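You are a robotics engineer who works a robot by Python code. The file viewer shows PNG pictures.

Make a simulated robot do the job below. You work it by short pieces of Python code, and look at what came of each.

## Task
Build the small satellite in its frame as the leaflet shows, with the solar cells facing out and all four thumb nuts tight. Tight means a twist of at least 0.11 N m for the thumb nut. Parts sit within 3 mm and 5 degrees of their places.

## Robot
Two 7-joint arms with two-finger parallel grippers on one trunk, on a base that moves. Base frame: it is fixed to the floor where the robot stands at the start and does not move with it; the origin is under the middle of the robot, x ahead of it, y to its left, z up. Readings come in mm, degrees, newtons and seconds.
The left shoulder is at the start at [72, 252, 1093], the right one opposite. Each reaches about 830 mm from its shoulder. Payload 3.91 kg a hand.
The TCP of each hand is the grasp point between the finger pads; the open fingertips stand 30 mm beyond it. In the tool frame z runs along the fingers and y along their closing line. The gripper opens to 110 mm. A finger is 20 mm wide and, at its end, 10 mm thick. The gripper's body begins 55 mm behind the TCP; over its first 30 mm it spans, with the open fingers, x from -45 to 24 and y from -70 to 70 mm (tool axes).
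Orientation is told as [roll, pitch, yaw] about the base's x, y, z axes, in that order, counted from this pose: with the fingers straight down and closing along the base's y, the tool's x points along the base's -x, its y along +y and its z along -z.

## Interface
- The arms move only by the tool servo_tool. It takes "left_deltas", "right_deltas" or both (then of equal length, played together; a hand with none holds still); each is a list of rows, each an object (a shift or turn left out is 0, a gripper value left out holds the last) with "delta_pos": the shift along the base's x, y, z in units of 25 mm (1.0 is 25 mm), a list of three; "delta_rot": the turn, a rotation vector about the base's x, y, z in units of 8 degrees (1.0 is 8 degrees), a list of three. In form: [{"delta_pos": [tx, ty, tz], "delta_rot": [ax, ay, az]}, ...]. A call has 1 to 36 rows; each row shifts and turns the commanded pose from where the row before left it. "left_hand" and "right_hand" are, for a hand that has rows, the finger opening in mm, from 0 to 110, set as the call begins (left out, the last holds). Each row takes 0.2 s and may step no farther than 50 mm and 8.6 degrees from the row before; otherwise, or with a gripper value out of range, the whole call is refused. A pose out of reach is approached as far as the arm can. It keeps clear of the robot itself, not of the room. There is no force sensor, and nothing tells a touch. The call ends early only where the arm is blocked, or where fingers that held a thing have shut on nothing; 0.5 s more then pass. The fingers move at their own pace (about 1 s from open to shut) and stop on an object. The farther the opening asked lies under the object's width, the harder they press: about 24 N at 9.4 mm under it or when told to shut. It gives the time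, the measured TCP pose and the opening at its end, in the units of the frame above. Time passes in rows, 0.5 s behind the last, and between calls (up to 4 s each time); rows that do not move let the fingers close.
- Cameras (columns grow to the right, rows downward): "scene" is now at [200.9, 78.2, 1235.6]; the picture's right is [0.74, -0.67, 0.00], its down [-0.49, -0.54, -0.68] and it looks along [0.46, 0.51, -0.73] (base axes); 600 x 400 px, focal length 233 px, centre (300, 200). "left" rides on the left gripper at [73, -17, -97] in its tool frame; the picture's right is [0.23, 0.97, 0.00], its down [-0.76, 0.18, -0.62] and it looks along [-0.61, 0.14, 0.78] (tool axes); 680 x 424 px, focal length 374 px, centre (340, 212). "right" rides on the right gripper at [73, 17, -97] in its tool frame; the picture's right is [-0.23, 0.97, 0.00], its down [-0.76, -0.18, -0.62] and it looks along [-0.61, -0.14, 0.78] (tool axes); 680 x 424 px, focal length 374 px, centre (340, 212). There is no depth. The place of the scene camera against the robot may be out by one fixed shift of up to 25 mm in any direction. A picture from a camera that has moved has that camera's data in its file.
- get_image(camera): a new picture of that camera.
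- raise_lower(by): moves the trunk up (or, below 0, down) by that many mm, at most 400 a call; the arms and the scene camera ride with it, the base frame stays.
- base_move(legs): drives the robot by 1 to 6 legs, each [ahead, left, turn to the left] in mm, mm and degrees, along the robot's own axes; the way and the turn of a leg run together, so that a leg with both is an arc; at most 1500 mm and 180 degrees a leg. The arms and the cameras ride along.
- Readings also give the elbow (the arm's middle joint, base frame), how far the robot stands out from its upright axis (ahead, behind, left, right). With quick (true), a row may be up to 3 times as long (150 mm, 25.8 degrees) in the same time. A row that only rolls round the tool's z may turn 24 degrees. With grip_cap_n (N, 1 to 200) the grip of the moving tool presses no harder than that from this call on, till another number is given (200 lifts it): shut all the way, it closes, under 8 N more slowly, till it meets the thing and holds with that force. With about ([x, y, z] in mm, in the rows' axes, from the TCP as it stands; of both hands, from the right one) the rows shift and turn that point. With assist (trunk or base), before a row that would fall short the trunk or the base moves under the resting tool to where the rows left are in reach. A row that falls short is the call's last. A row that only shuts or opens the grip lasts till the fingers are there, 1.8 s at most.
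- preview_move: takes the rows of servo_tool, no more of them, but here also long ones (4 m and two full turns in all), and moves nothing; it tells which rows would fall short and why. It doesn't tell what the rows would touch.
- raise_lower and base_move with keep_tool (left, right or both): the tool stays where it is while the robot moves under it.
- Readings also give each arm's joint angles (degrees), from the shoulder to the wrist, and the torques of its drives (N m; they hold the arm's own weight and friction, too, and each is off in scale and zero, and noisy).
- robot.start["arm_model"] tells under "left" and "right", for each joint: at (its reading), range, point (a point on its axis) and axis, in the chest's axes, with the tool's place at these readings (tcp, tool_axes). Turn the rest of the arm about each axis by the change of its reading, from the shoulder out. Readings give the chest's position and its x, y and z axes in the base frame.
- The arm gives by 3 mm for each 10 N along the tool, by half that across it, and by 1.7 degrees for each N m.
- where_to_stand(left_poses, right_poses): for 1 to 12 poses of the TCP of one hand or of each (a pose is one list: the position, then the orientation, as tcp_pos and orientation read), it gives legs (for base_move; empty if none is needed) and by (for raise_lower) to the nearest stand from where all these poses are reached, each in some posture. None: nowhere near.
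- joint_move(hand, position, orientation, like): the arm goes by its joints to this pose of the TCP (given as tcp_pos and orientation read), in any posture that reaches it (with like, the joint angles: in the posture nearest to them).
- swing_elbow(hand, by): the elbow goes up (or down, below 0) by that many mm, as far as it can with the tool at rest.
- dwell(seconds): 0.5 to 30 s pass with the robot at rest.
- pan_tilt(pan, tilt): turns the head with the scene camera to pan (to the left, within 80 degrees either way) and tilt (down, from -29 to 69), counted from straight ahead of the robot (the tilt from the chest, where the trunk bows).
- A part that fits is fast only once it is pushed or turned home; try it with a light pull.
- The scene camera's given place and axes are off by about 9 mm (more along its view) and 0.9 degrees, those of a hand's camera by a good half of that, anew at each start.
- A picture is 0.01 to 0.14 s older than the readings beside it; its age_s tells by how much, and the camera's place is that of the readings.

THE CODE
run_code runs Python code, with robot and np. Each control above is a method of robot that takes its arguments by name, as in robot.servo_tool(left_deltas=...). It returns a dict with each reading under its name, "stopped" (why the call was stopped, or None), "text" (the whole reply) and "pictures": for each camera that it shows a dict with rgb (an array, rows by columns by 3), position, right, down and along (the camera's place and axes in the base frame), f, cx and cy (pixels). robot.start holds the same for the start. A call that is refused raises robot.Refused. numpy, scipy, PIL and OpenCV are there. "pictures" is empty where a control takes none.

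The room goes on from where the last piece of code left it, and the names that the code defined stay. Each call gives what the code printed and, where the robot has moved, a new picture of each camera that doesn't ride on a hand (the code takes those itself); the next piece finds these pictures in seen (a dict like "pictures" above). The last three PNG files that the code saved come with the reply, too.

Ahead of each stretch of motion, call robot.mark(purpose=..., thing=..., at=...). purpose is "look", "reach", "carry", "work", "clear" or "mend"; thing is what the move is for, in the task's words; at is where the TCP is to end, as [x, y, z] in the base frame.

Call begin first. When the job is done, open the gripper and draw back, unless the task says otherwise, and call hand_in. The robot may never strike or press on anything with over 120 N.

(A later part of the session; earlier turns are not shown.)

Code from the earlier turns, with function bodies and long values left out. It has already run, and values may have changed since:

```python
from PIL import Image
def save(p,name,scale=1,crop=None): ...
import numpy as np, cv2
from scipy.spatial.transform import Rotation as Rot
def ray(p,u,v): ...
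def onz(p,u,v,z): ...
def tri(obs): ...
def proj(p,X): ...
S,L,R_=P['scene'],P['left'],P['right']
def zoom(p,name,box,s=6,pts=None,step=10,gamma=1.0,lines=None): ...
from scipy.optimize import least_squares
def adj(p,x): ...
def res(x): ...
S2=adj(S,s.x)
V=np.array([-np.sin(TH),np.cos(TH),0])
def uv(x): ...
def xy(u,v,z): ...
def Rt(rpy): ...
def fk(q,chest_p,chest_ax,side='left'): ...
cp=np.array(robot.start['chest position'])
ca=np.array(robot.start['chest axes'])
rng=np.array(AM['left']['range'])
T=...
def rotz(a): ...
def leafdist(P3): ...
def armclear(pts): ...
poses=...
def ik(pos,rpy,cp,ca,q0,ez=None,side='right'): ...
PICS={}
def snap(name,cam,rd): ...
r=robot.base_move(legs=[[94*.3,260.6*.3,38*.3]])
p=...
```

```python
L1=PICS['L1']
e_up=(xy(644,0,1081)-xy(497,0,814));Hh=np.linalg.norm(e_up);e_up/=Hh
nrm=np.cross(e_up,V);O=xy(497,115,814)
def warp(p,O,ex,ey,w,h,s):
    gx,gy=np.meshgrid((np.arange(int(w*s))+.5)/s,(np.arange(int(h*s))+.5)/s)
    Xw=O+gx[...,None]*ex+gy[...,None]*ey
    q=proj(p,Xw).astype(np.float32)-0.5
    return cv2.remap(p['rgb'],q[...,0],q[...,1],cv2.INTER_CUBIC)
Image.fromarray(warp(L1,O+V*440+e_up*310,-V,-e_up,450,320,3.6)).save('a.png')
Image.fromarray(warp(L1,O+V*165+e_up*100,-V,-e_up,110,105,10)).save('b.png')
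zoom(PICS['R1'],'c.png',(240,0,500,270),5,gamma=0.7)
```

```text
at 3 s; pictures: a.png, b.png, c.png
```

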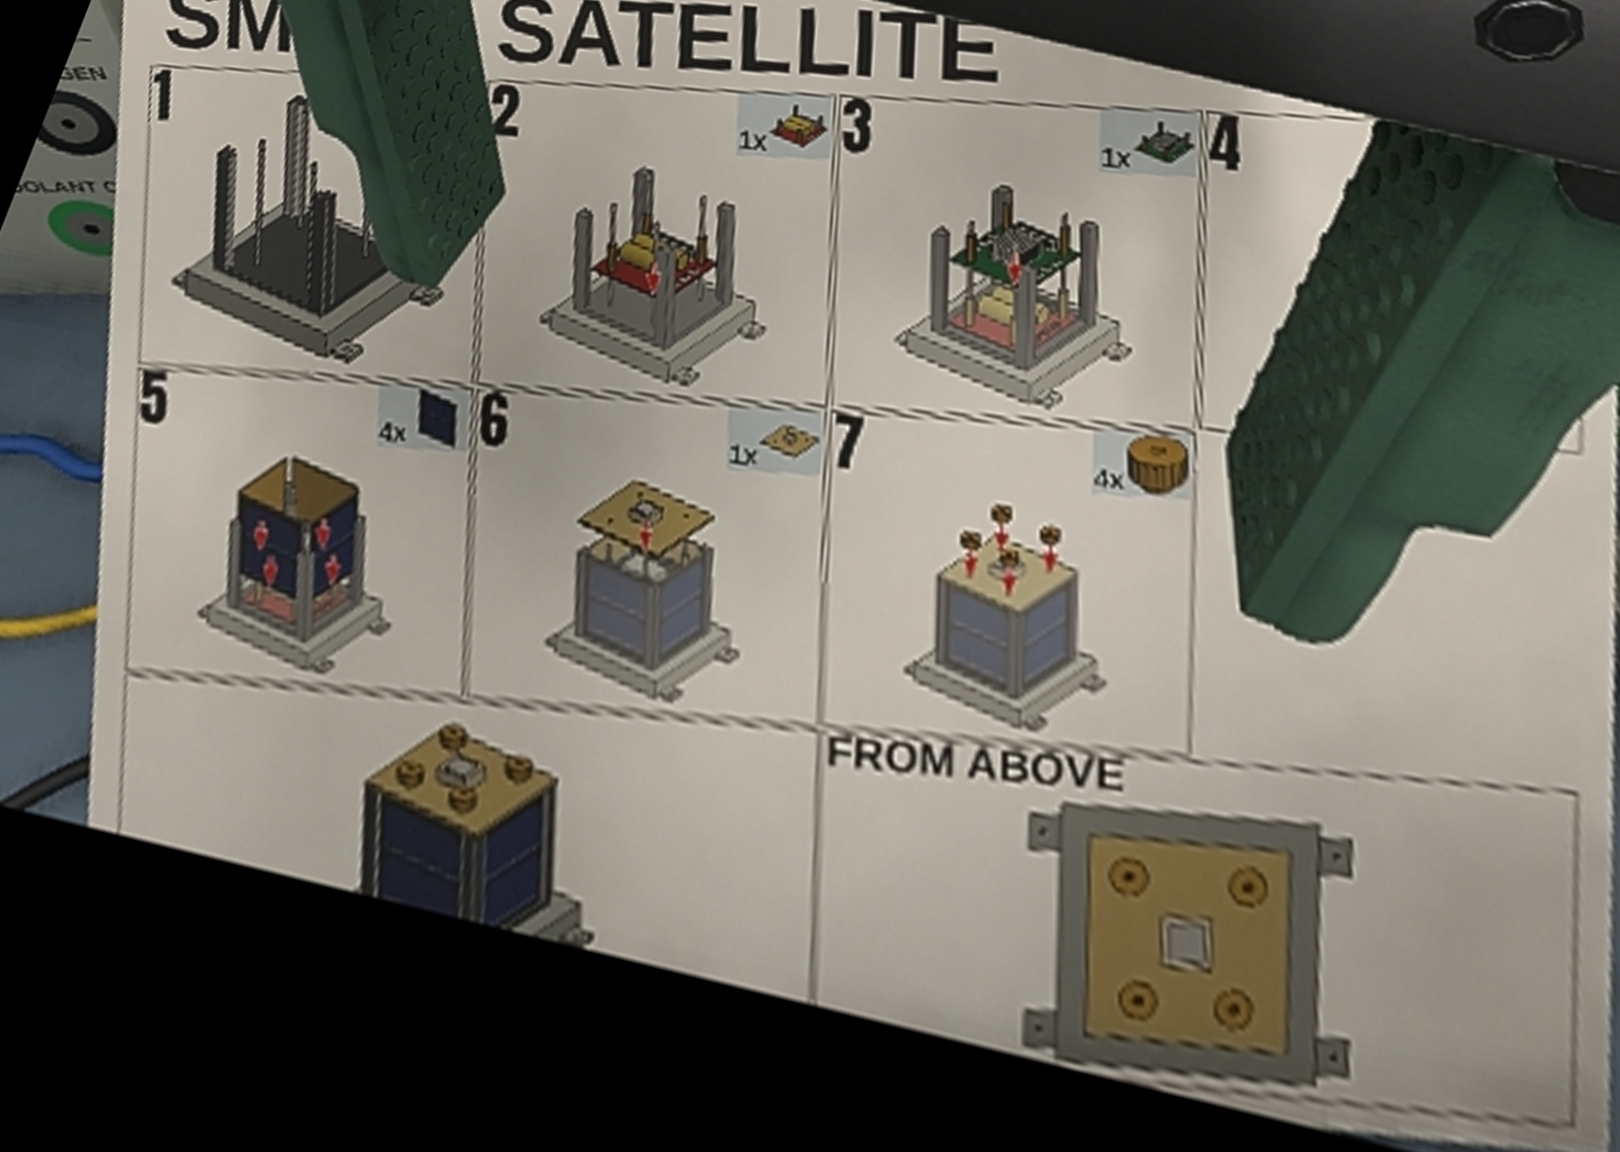

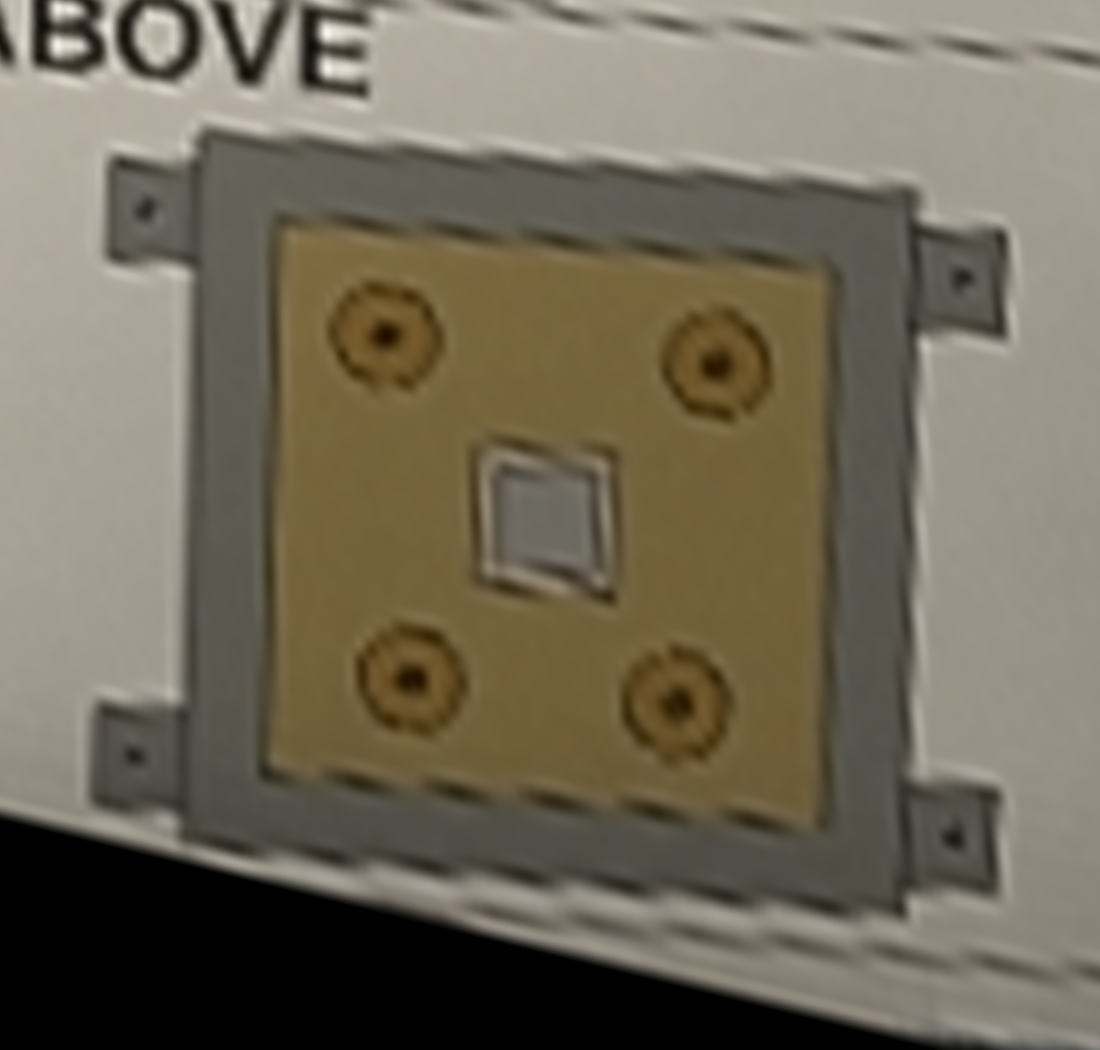

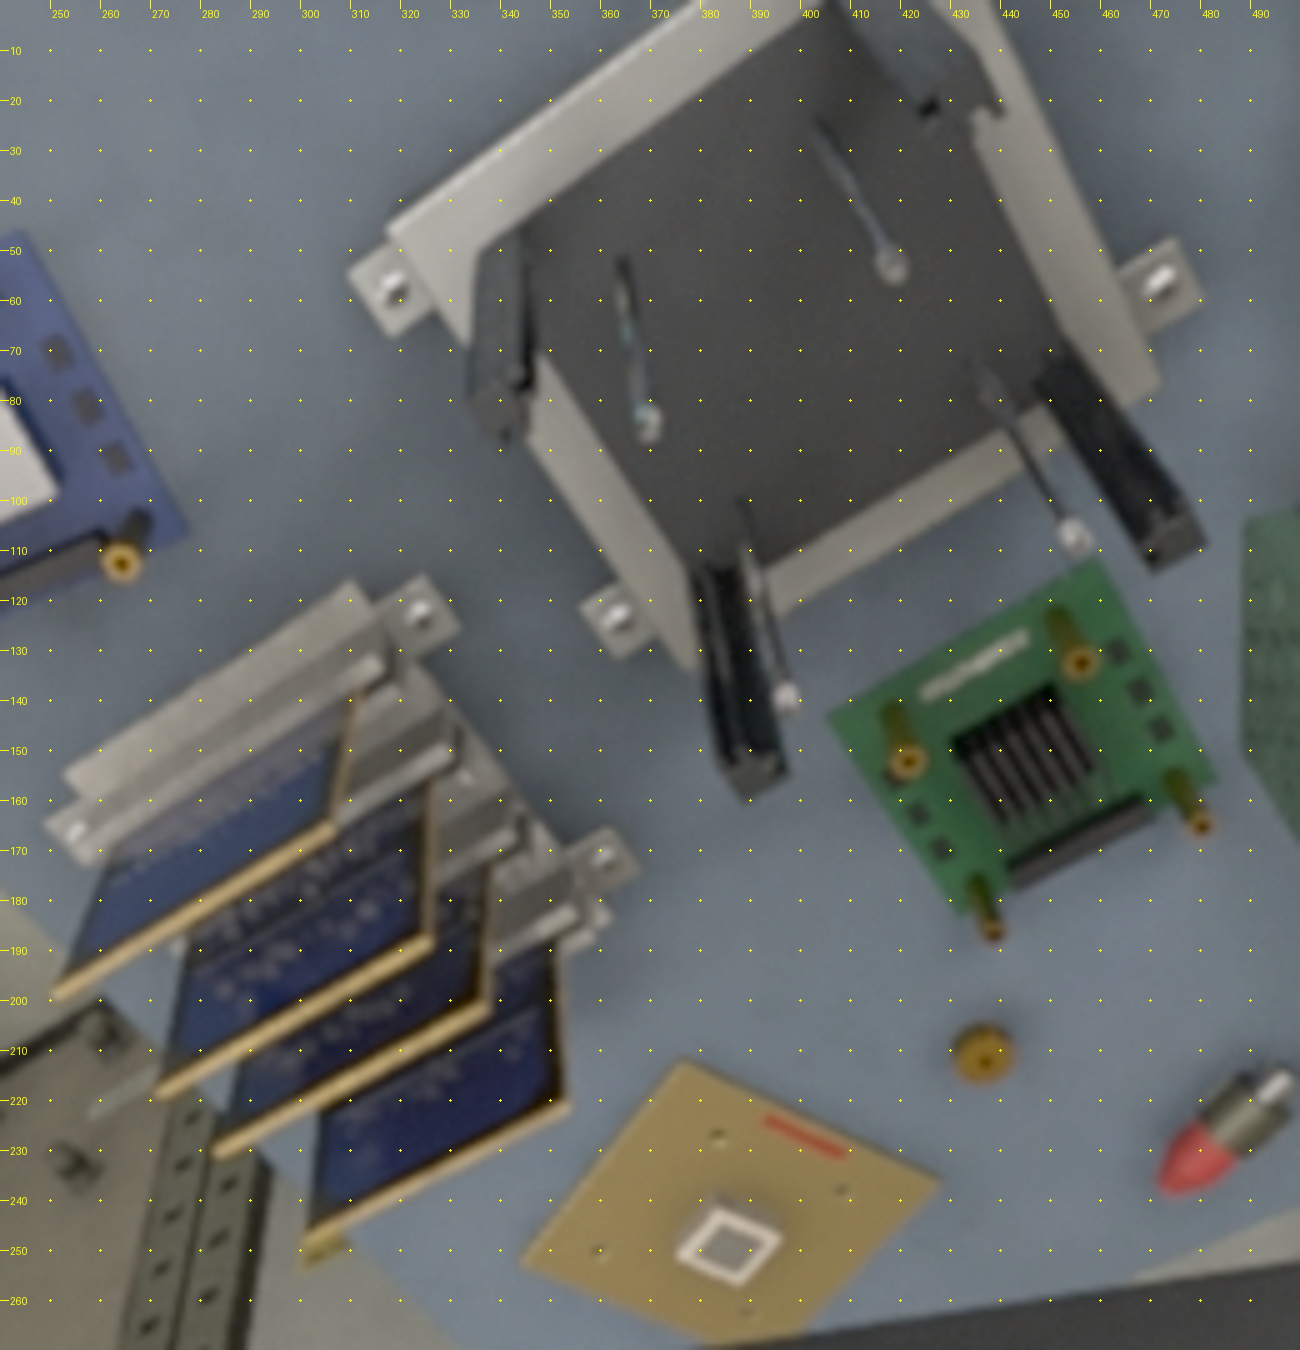

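```python
r=robot.base_move(legs=[[17.6,191.7,26.5]])
print(r['text'])
snap('L2','left',r);snap('S2a','scene',r)
robot.mark(purpose='look',thing='frame and thumb nuts',at=r['right_tcp_pos'])
r=robot.pan_tilt(pan=-28,tilt=50);print(r['head pan, tilt'],r['text'][-60:])
snap('R2','right',r);snap('S2','scene',r)
def full(n,f=None,g=0.8,pts=None,lines=None):
    p=PICS[n];zoom(p,(f or n)+'.png',(0,0,p['rgb'].shape[1],p['rgb'].shape[0]),2,step=50,gamma=g,pts=pts,lines=lines)
full('R2');full('S2a');full('S2')
```

```text
t: 5.3
left_tcp_pos: [-52.9, 803.5, 1146.2]
left_orientation: [-0.1, -0.1, 37.8]
left_width: 110.0
left_joint angles: [49.8, 119.2, 6.9, 115.1, 127.6, -101.2, 25.6]
left_joint torques: [3.43, 11.25, 6.21, -3.81, -0.07, 0.07, 0.13]
left_elbow: [-339.1, 716.2, 1258.6]
right_tcp_pos: [267.9, 562.8, 1174.1]
right_orientation: [0.0, -0.1, 37.9]
right_width: 110.3
right_joint angles: [141.7, -0.2, -67.8, 76.7, -72.4, 115.2, -94.8]
right_joint torques: [15.26, 1.83, 9.38, -1.85, -0.05, -0.02, 0.09]
right_elbow: [391.8, 318.4, 1225.3]
trunk travel left (down, up): [-357.0, 157.0]
robot x, y, heading: [-42.1, 263.8, 37.7]
stands out: [480.0, 304.0, 619.0, 316.0]
chest position: [1.2, 295.3, 1103.0]
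chest axes: [[0.6821, 0.5298, -0.5041], [-0.6132, 0.7899, 0.0004], [0.3984, 0.3088, 0.8636]]
head pan, tilt: [40.9, 55.2]
[-28.0, 50.1] .0], [0.3981, 0.3092, 0.8637]]
head pan, tilt: [-28.0, 50.1]
at 7 s; pictures: scene, R2.png, S2a.png, S2.png
```

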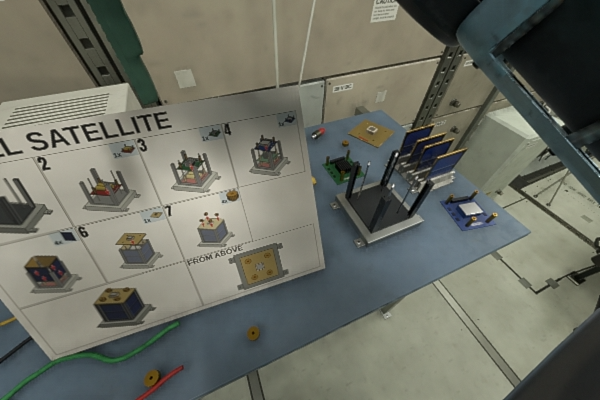

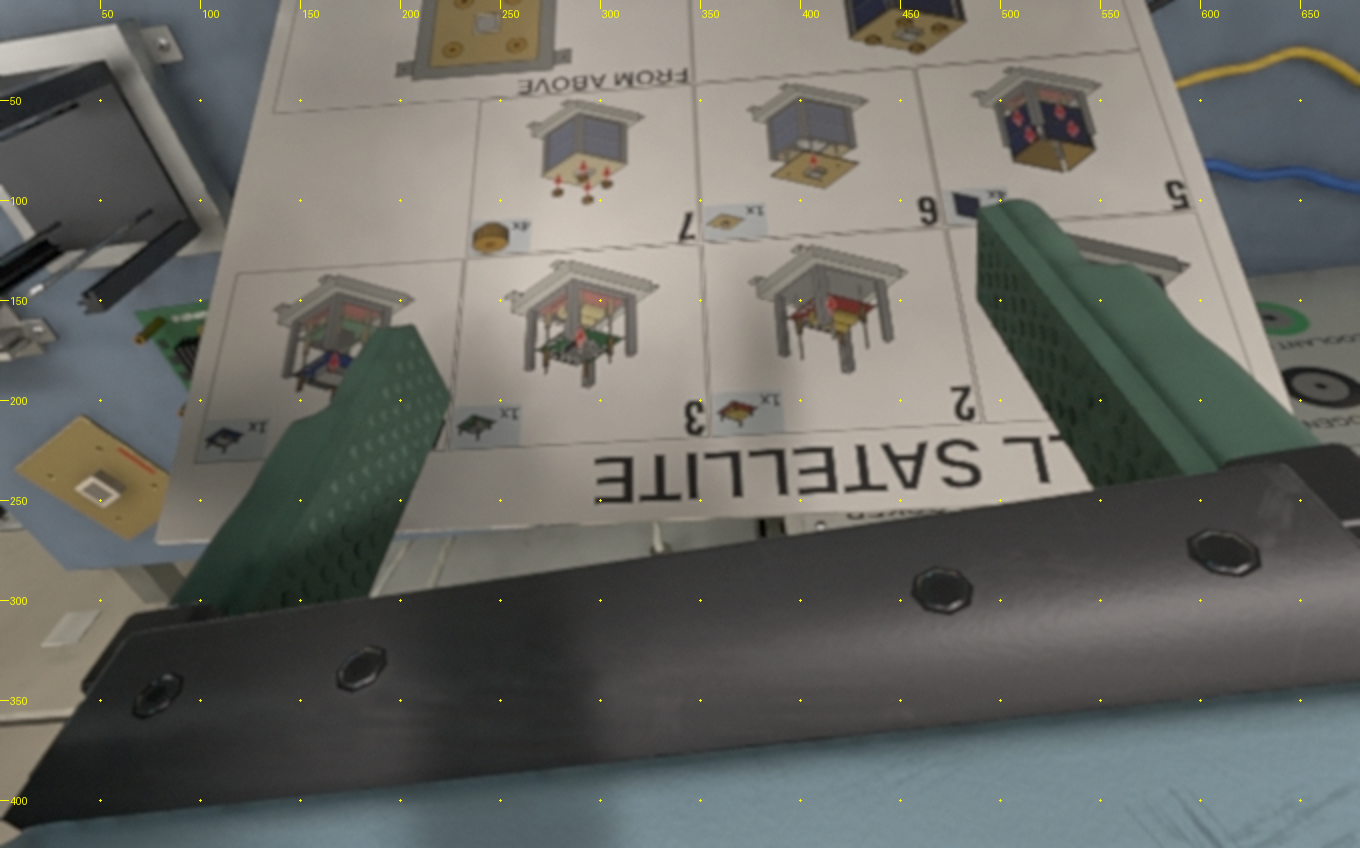

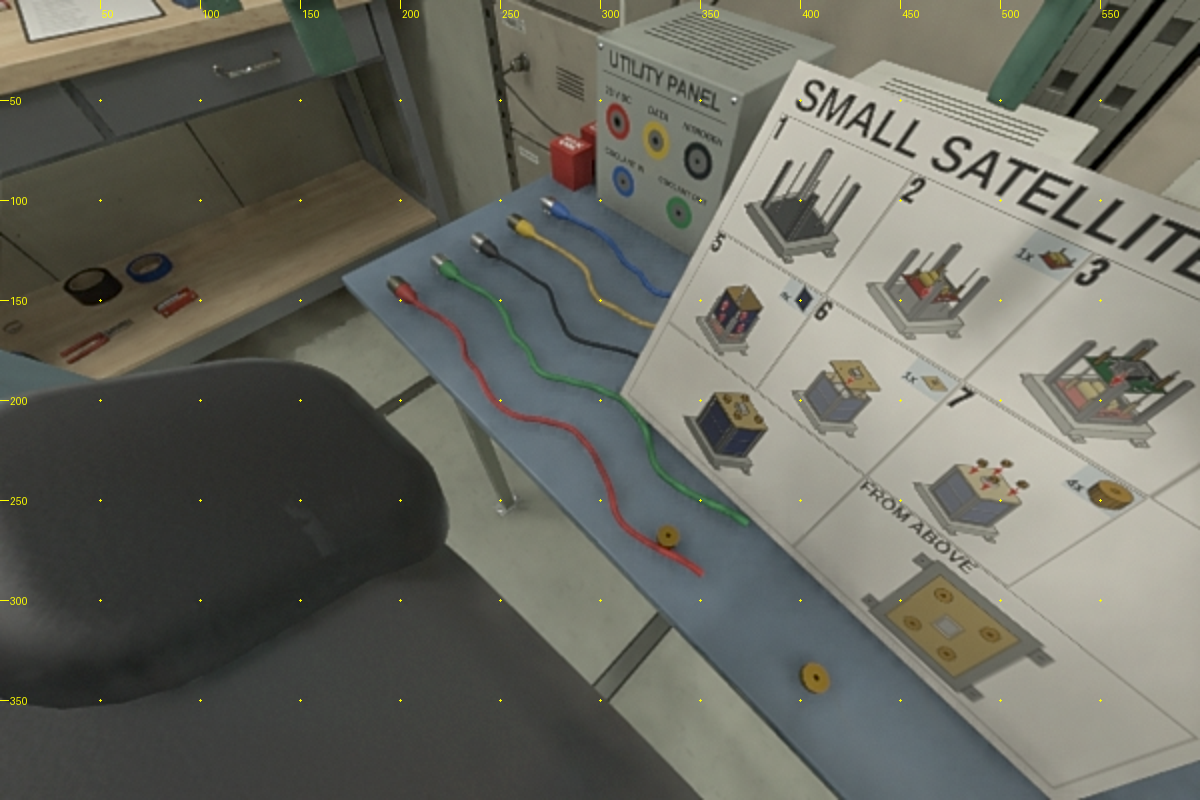

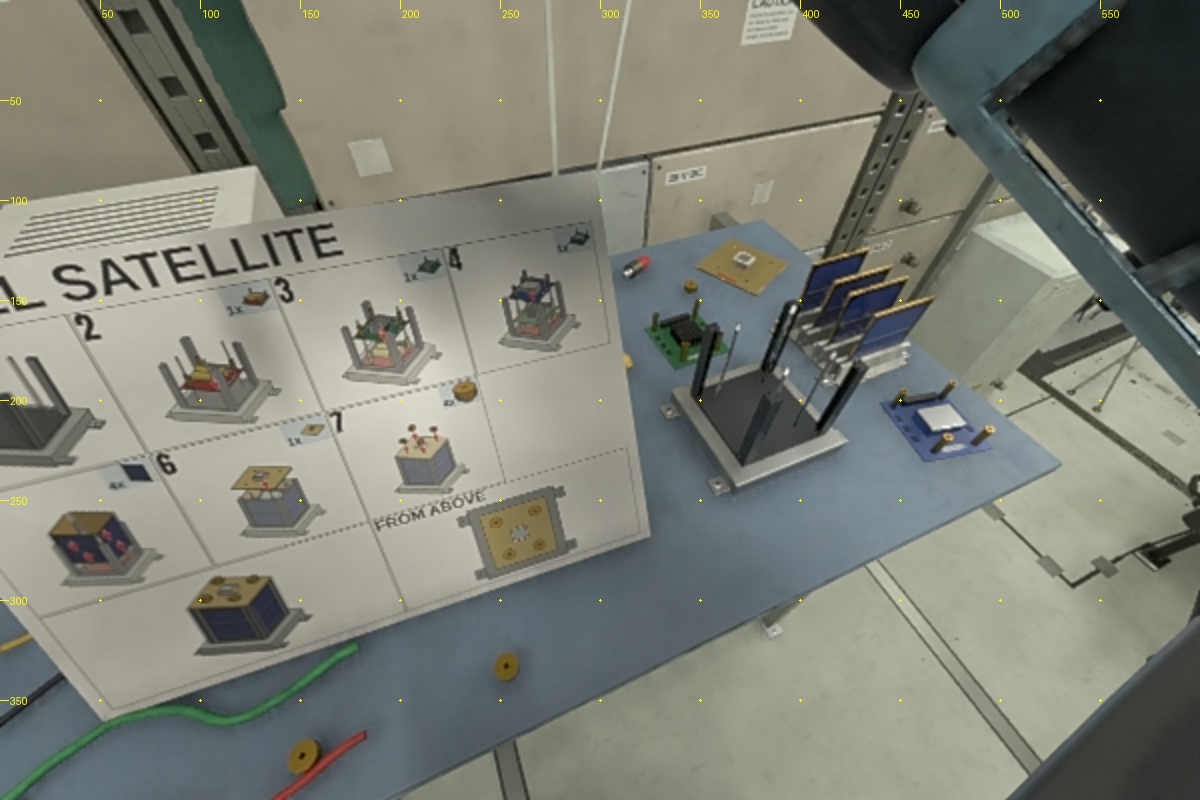

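```python
robot.mark(purpose='reach',thing='red board',at=[325,578,1174])
r=robot.base_move(legs=[[52,-22,0]])
def show(r,side='right'):
    print('t',r['t'],'stopped',r['stopped'],'tcp',r[side+'_tcp_pos'],'uv',uv(np.array(r[side+'_tcp_pos'])),'ori',r[side+'_orientation'],'w',r[side+'_width'])
    print('  q',r[side+'_joint angles'],'tq',r[side+'_joint torques'],'elbow uv',uv(np.array(r[side+'_elbow'])),'chest',r['chest position'])
    known=('t','stopped','text','pictures','trunk travel left (down, up)','robot x, y, heading','stands out','chest position','chest axes','head pan, tilt')
    ex={k:v for k,v in r.items() if k not in known and not k.startswith(('left_','right_'))}
    if ex: print('  extra',ex)
show(r);print(r['robot x, y, heading']);last=r
snap('R3','right',r);snap('S3','scene',r);snap('L3','left',r)
full('L3');full('R3')
```

```text
t 8.4 stopped None tcp [323.5, 577.7, 1172.3] uv [ 587.6  305.2 1172.3] ori [0.0, 0.0, 37.8] w 110.3
  q [141.7, -0.2, -67.8, 76.8, -72.4, 115.2, -94.8] tq [15.7, 1.63, 9.35, -2.4, 0.04, 0.1, 0.05] elbow uv [ 555.7   30.7 1224.7] chest [56.5, 311.2, 1102.5]
[14.4, 277.0, 37.7]
at 8 s; pictures: scene, L3.png, R3.png
```

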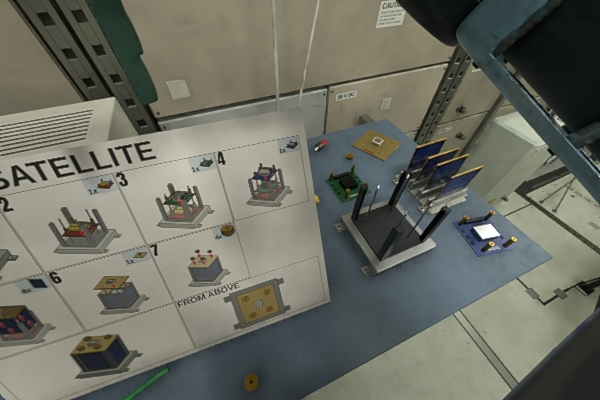

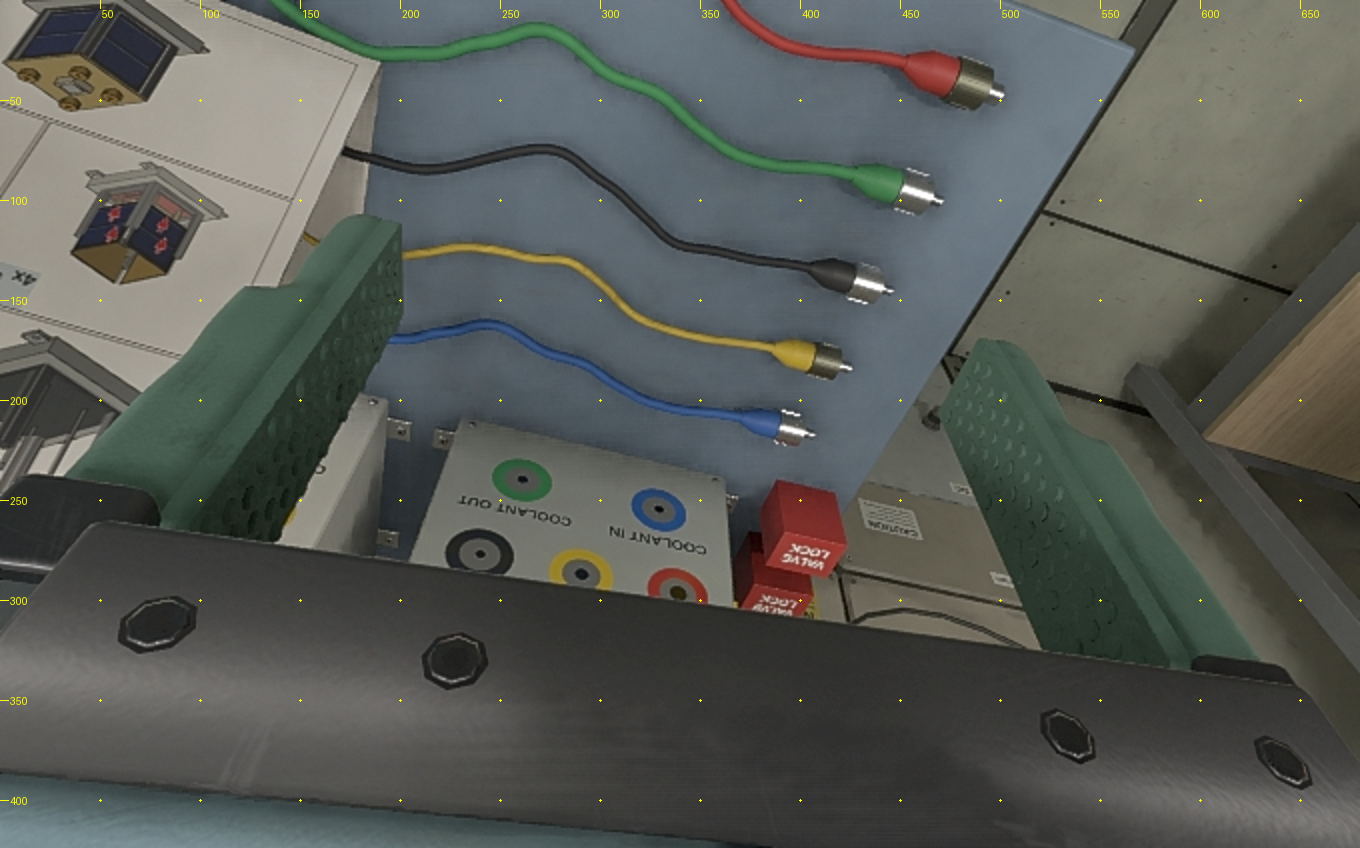

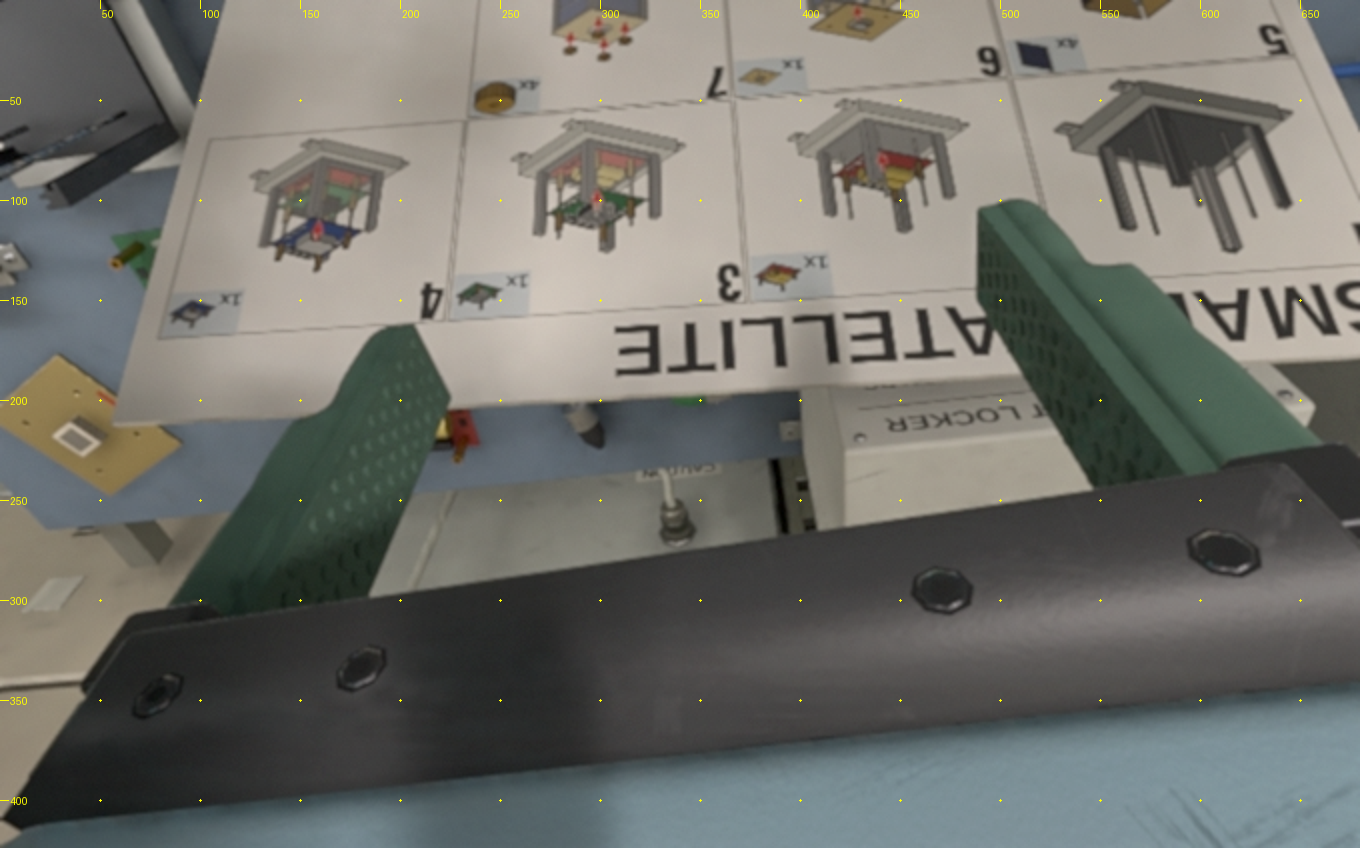

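```python
CMD={'p':np.array([323.5,577.7,1173.6]),'R':Rt([0,-0.1,37.8])}
LOG=[]
def rows_for(wps,vmax=35,wmax=8,ease=True):
    # wps: list of (pos,R); returns eased rows through the waypoints
    ps=[CMD['p']]+[np.array(w[0],float) for w in wps];Rs=[CMD['R']]+[w[1] for w in wps]
    rv=[Rot.from_matrix(Rs[i+1]@Rs[i].T).as_rotvec() for i in range(len(wps))]
    c=np.array([max(np.linalg.norm(ps[i+1]-ps[i])/vmax,np.degrees(np.linalg.norm(rv[i]))/wmax,1e-6) for i in range(len(wps))])
    cs=np.concatenate([[0],np.cumsum(c)]);tot=cs[-1]
    if ease and tot>1:
        n=int(np.ceil(tot+1));w=np.ones(n);w[0]=w[-1]=.5
    else:
        n=max(1,int(np.ceil(tot)));w=np.ones(n)
    ss=np.cumsum(w)/w.sum()*tot
    rows=[];pp,RR=ps[0],Rs[0]
    for s_ in ss:
        i=min(np.searchsorted(cs,s_-1e-9)-1,len(wps)-1);i=max(i,0);t=min(1,(s_-cs[i])/c[i])
        p=ps[i]+(ps[i+1]-ps[i])*t;Rm=Rot.from_rotvec(rv[i]*t).as_matrix()@Rs[i]
        rows.append({'delta_pos':[float(a) for a in (p-pp)/25],'delta_rot':[float(a) for a in np.degrees(Rot.from_matrix(Rm@RR.T).as_rotvec())/8]});pp,RR=p,Rm
    return rows,ps[-1],Rs[-1]
def Y(yaw,roll=0,pitch=0): return Rt([roll,pitch,yaw])
def go(wps,hand=None,vmax=35,wmax=8,cap=None,preview=False,quiet=False,ease=True):
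    global last
    rows,p,Rm=rows_for(wps,vmax,wmax,ease)
    if preview: return robot.preview_move(right_deltas=rows)['text']
    kw={}
    if hand is not None: kw['right_hand']=hand
    if cap is not None: kw['grip_cap_n']=cap
    r=robot.servo_tool(right_deltas=rows,**kw);last=r
    CMD['p'],CMD['R']=p,Rm
    err=np.array(r['right_tcp_pos'])-p
    LOG.append((p.copy(),Rm.copy(),{k:v for k,v in r.items() if k not in('pictures','text')}))
    if not quiet or r['stopped']: show(r);print('  meas-cmd',err,'rot',np.degrees(Rot.from_matrix(Rt(r['right_orientation'])@Rm.T).as_rotvec()).round(2).tolist())
    return r
def grip(w,cap=None,quiet=False): return go([(CMD['p'],CMD['R'])],hand=w,cap=cap,quiet=quiet)
def snapR(n):
    p=snap(n,'right',last);p['cmd']=(CMD['p'].copy(),CMD['R'].copy());return p
robot.mark(purpose='reach',thing='red board',at=list(xy(832,64,855)))
print(go([(xy(720,200,1165),Y(35)),(xy(790,100,1100),Y(32)),(xy(820,64,1000),Y(31))],preview=True))
r=go([(xy(720,200,1165),Y(35))],hand=80)
print(r['pictures'].keys())
snapR('R4');full('R4')
```

```text
every row is in reach
t 10.1 stopped None tcp [491.5, 563.7, 1165.3] uv [ 720.3  201.3 1165.3] ori [0.0, 0.0, 34.9] w 80.1
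  q [149.1, 11.1, -90.2, 62.0, -66.9, 107.5, -122.6] tq [18.21, 0.28, 8.55, -2.87, -0.12, 0.13, 0.11] elbow uv [ 548.8  -32.1 1251.5] chest [55.5, 312.5, 1102.1]
  extra {"right joints allow a turn about the tool's z of": [310.0, -50.0]}
  meas-cmd [-0.5  1.2  0.3] rot [0.0, 0.0, -0.1]
dict_keys([])
at 10 s; pictures: scene, R4.png
```

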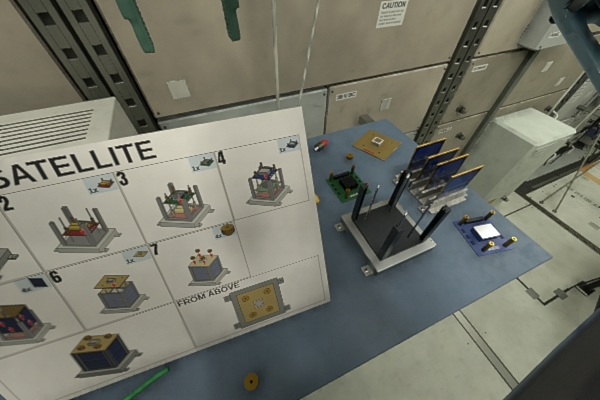

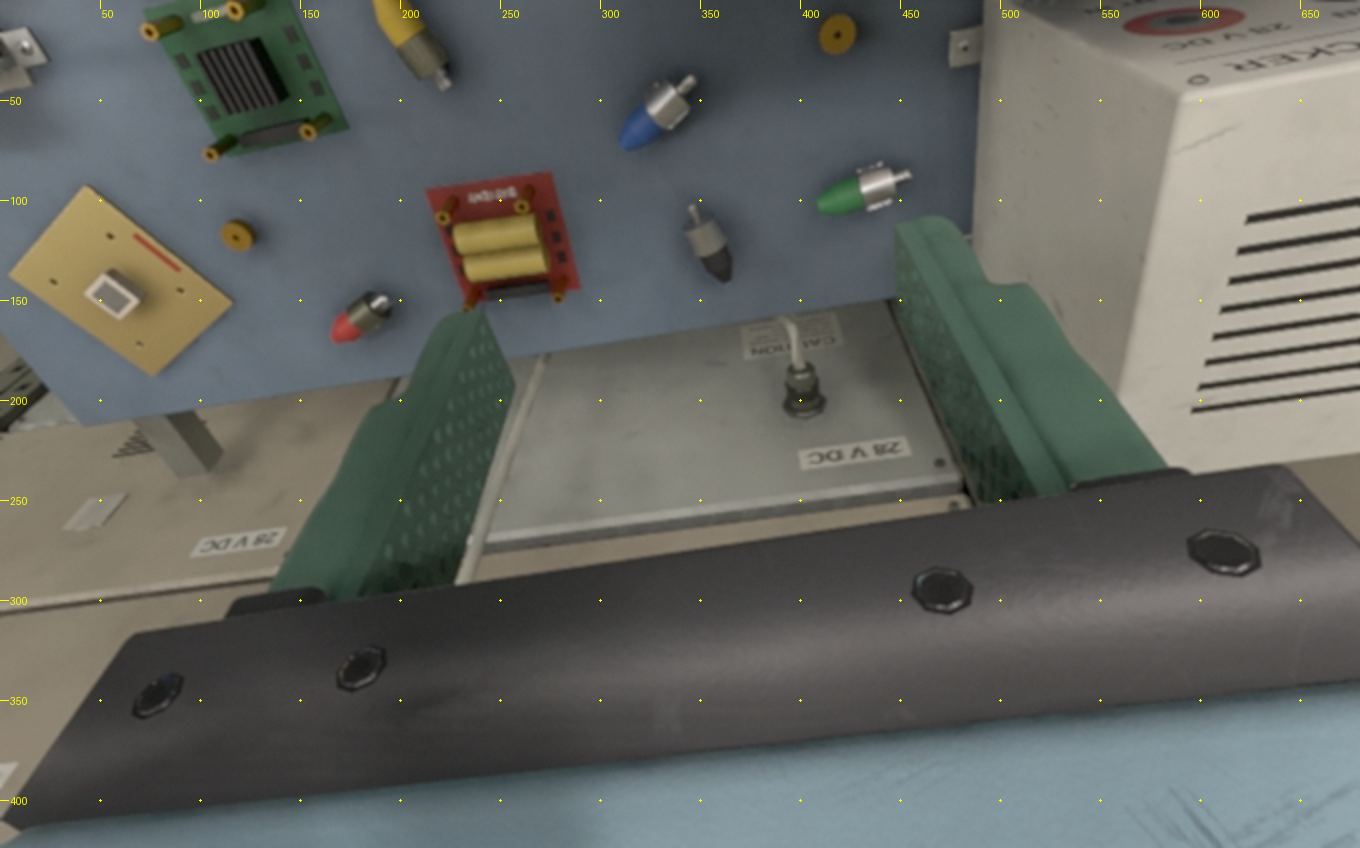

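```python
p=PICS['R4']
print('nut4',uv(onz(p,419,17.5,824)),'locker corner',uv(onz(p,487,140,814)),uv(onz(p,492,10,814)))
for q_ in [(213,94.5),(275.5,86),(290,144)]: print(uv(onz(p,*q_,816)))
r=go([(xy(790,105,1115),Y(32)),(xy(826,66,1030),Y(31)),(xy(828,64,975),Y(31))])
snapR('R5');full('R5')
```

```text
nut4 [747.8 279.8 824. ] locker corner [916.  358.9 814. ] [758.5 358.2 814. ]
[784.6  29.  816. ]
[789.9 106.9 816. ]
[868.3 101.9 816. ]
t 12.5 stopped None tcp [655.6, 510.0, 974.1] uv [828.   66.3 974.1] ori [-0.1, -0.1, 31.0] w 80.1
  q [131.3, 24.4, -98.3, 60.0, -79.7, 91.8, -138.4] tq [20.73, -1.03, 9.5, -2.22, 0.03, 0.21, 0.04] elbow uv [ 573.2 -107.5 1150.8] chest [56.0, 310.8, 1103.3]
  extra {"right joints allow a turn about the tool's z of": [320.0, -30.0]}
  meas-cmd [-1.3  1.9 -0.9] rot [-0.03, -0.14, -0.0]
at 12 s; pictures: scene, R5.png
```

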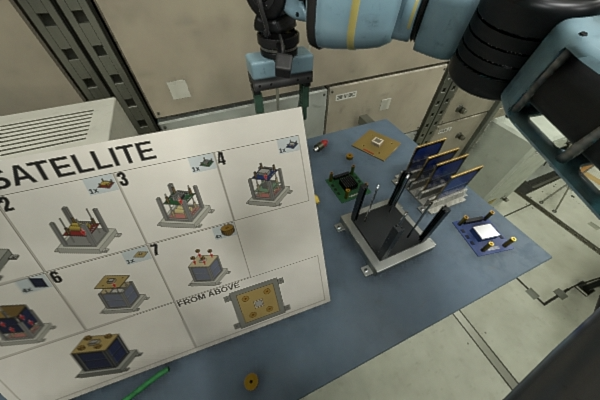

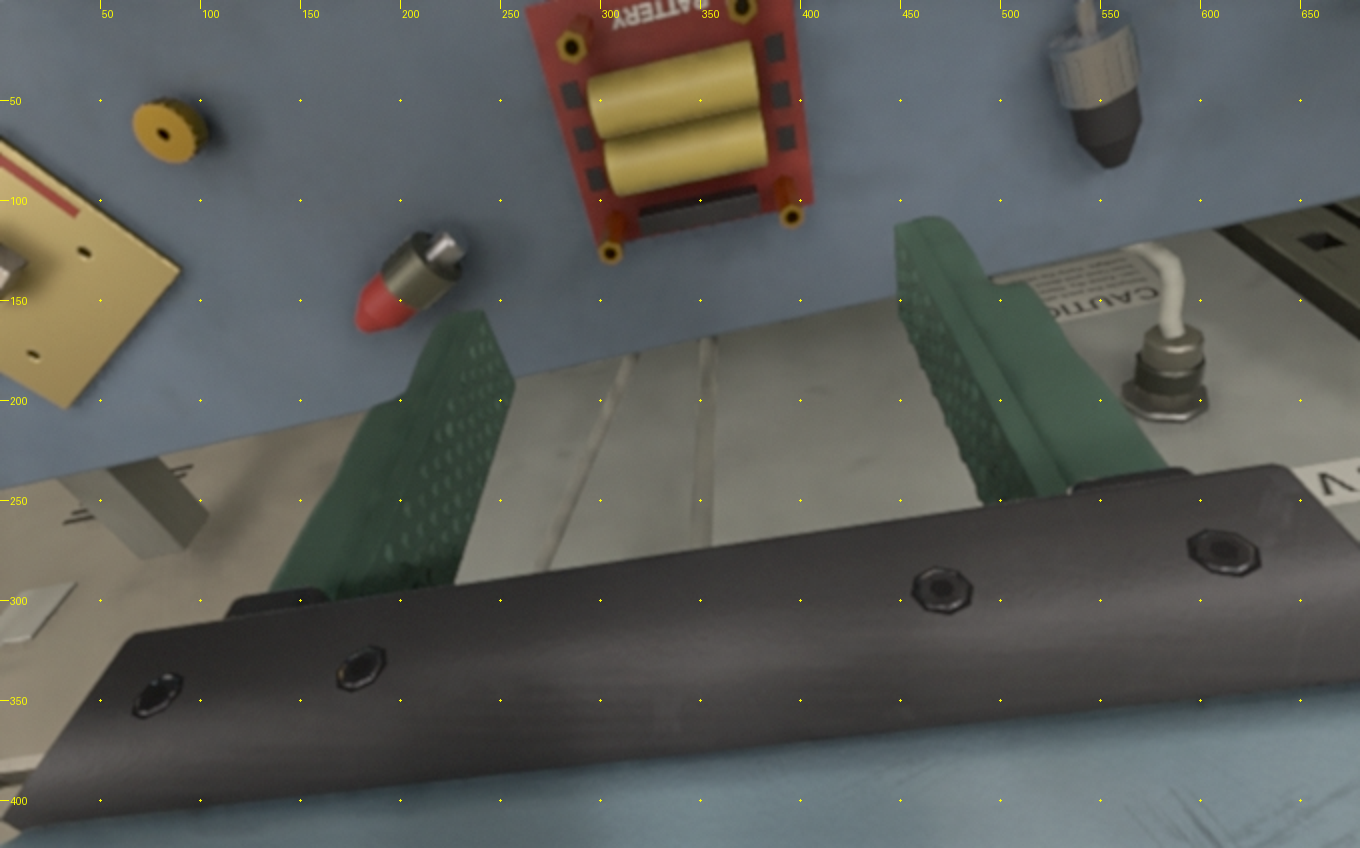

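```python
np.set_printoptions(precision=2,suppress=True,linewidth=160)
for n in ['R0','R1','R2','R3','R4','R5']:
    p=PICS[n];rd=p['rd'];Rm=Rt(rd['right_orientation']);t=np.array(rd['right_tcp_pos'])
    C=np.stack([p['right'],p['down'],p['along']],1)
    f_=fk(np.array(rd['right_joint angles']),np.array(rd['chest position']),np.array(rd['chest axes']),'right')
    print(n,Rm.T@(p['position']-t),np.degrees(Rot.from_matrix(Rm.T@C).as_euler('xyz')),f_[0]-t)
a=zoom(PICS['R0'],None,(170,140,250,220),8,gamma=0.6);b=zoom(PICS['R1'],None,(470,85,550,165),8,gamma=0.6)
c=zoom(PICS['R5'],None,(200,140,280,220),8,gamma=0.6);d=zoom(PICS['R5'],None,(430,95,510,175),8,gamma=0.6)
def tile(ims,name,nc=2):
    w=max(i.width for i in ims);h=max(i.height for i in ims);nr=(len(ims)+nc-1)//nc
    o=Image.new('RGB',(w*nc,h*nr))
    for k,i in enumerate(ims): o.paste(i,((k%nc)*w,(k//nc)*h))
    o.save(name)
tile([a,b,c,d],'a.png')
zoom(PICS['R5'],'b.png',(250,0,420,140),8,gamma=0.7)
zoom(PICS['R4'],'c.png',(0,0,300,200),5,gamma=0.7)
```

```text
R0 [ 73.23  18.7  -96.43] [-38.54  -0.04 103.17] [-0.62  1.2  -0.34]
R1 [ 73.43  17.83 -95.86] [-38.49   0.15 103.12] [-1.25  0.1  -0.51]
R2 [ 72.67  16.65 -94.13] [-38.46  -0.01 103.23] [-0.04  1.04 -0.04]
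R3 [ 72.    18.13 -98.  ] [-38.54   0.04 103.28] [0.02 0.29 0.54]
R4 [ 73.16  16.78 -96.4 ] [-38.59  -0.09 103.21] [0.   1.31 0.17]
R5 [ 72.18  16.12 -95.85] [-38.58  -0.08 103.02] [ 0.92 -1.    0.37]
at 12 s; pictures: a.png, b.png, c.png
```

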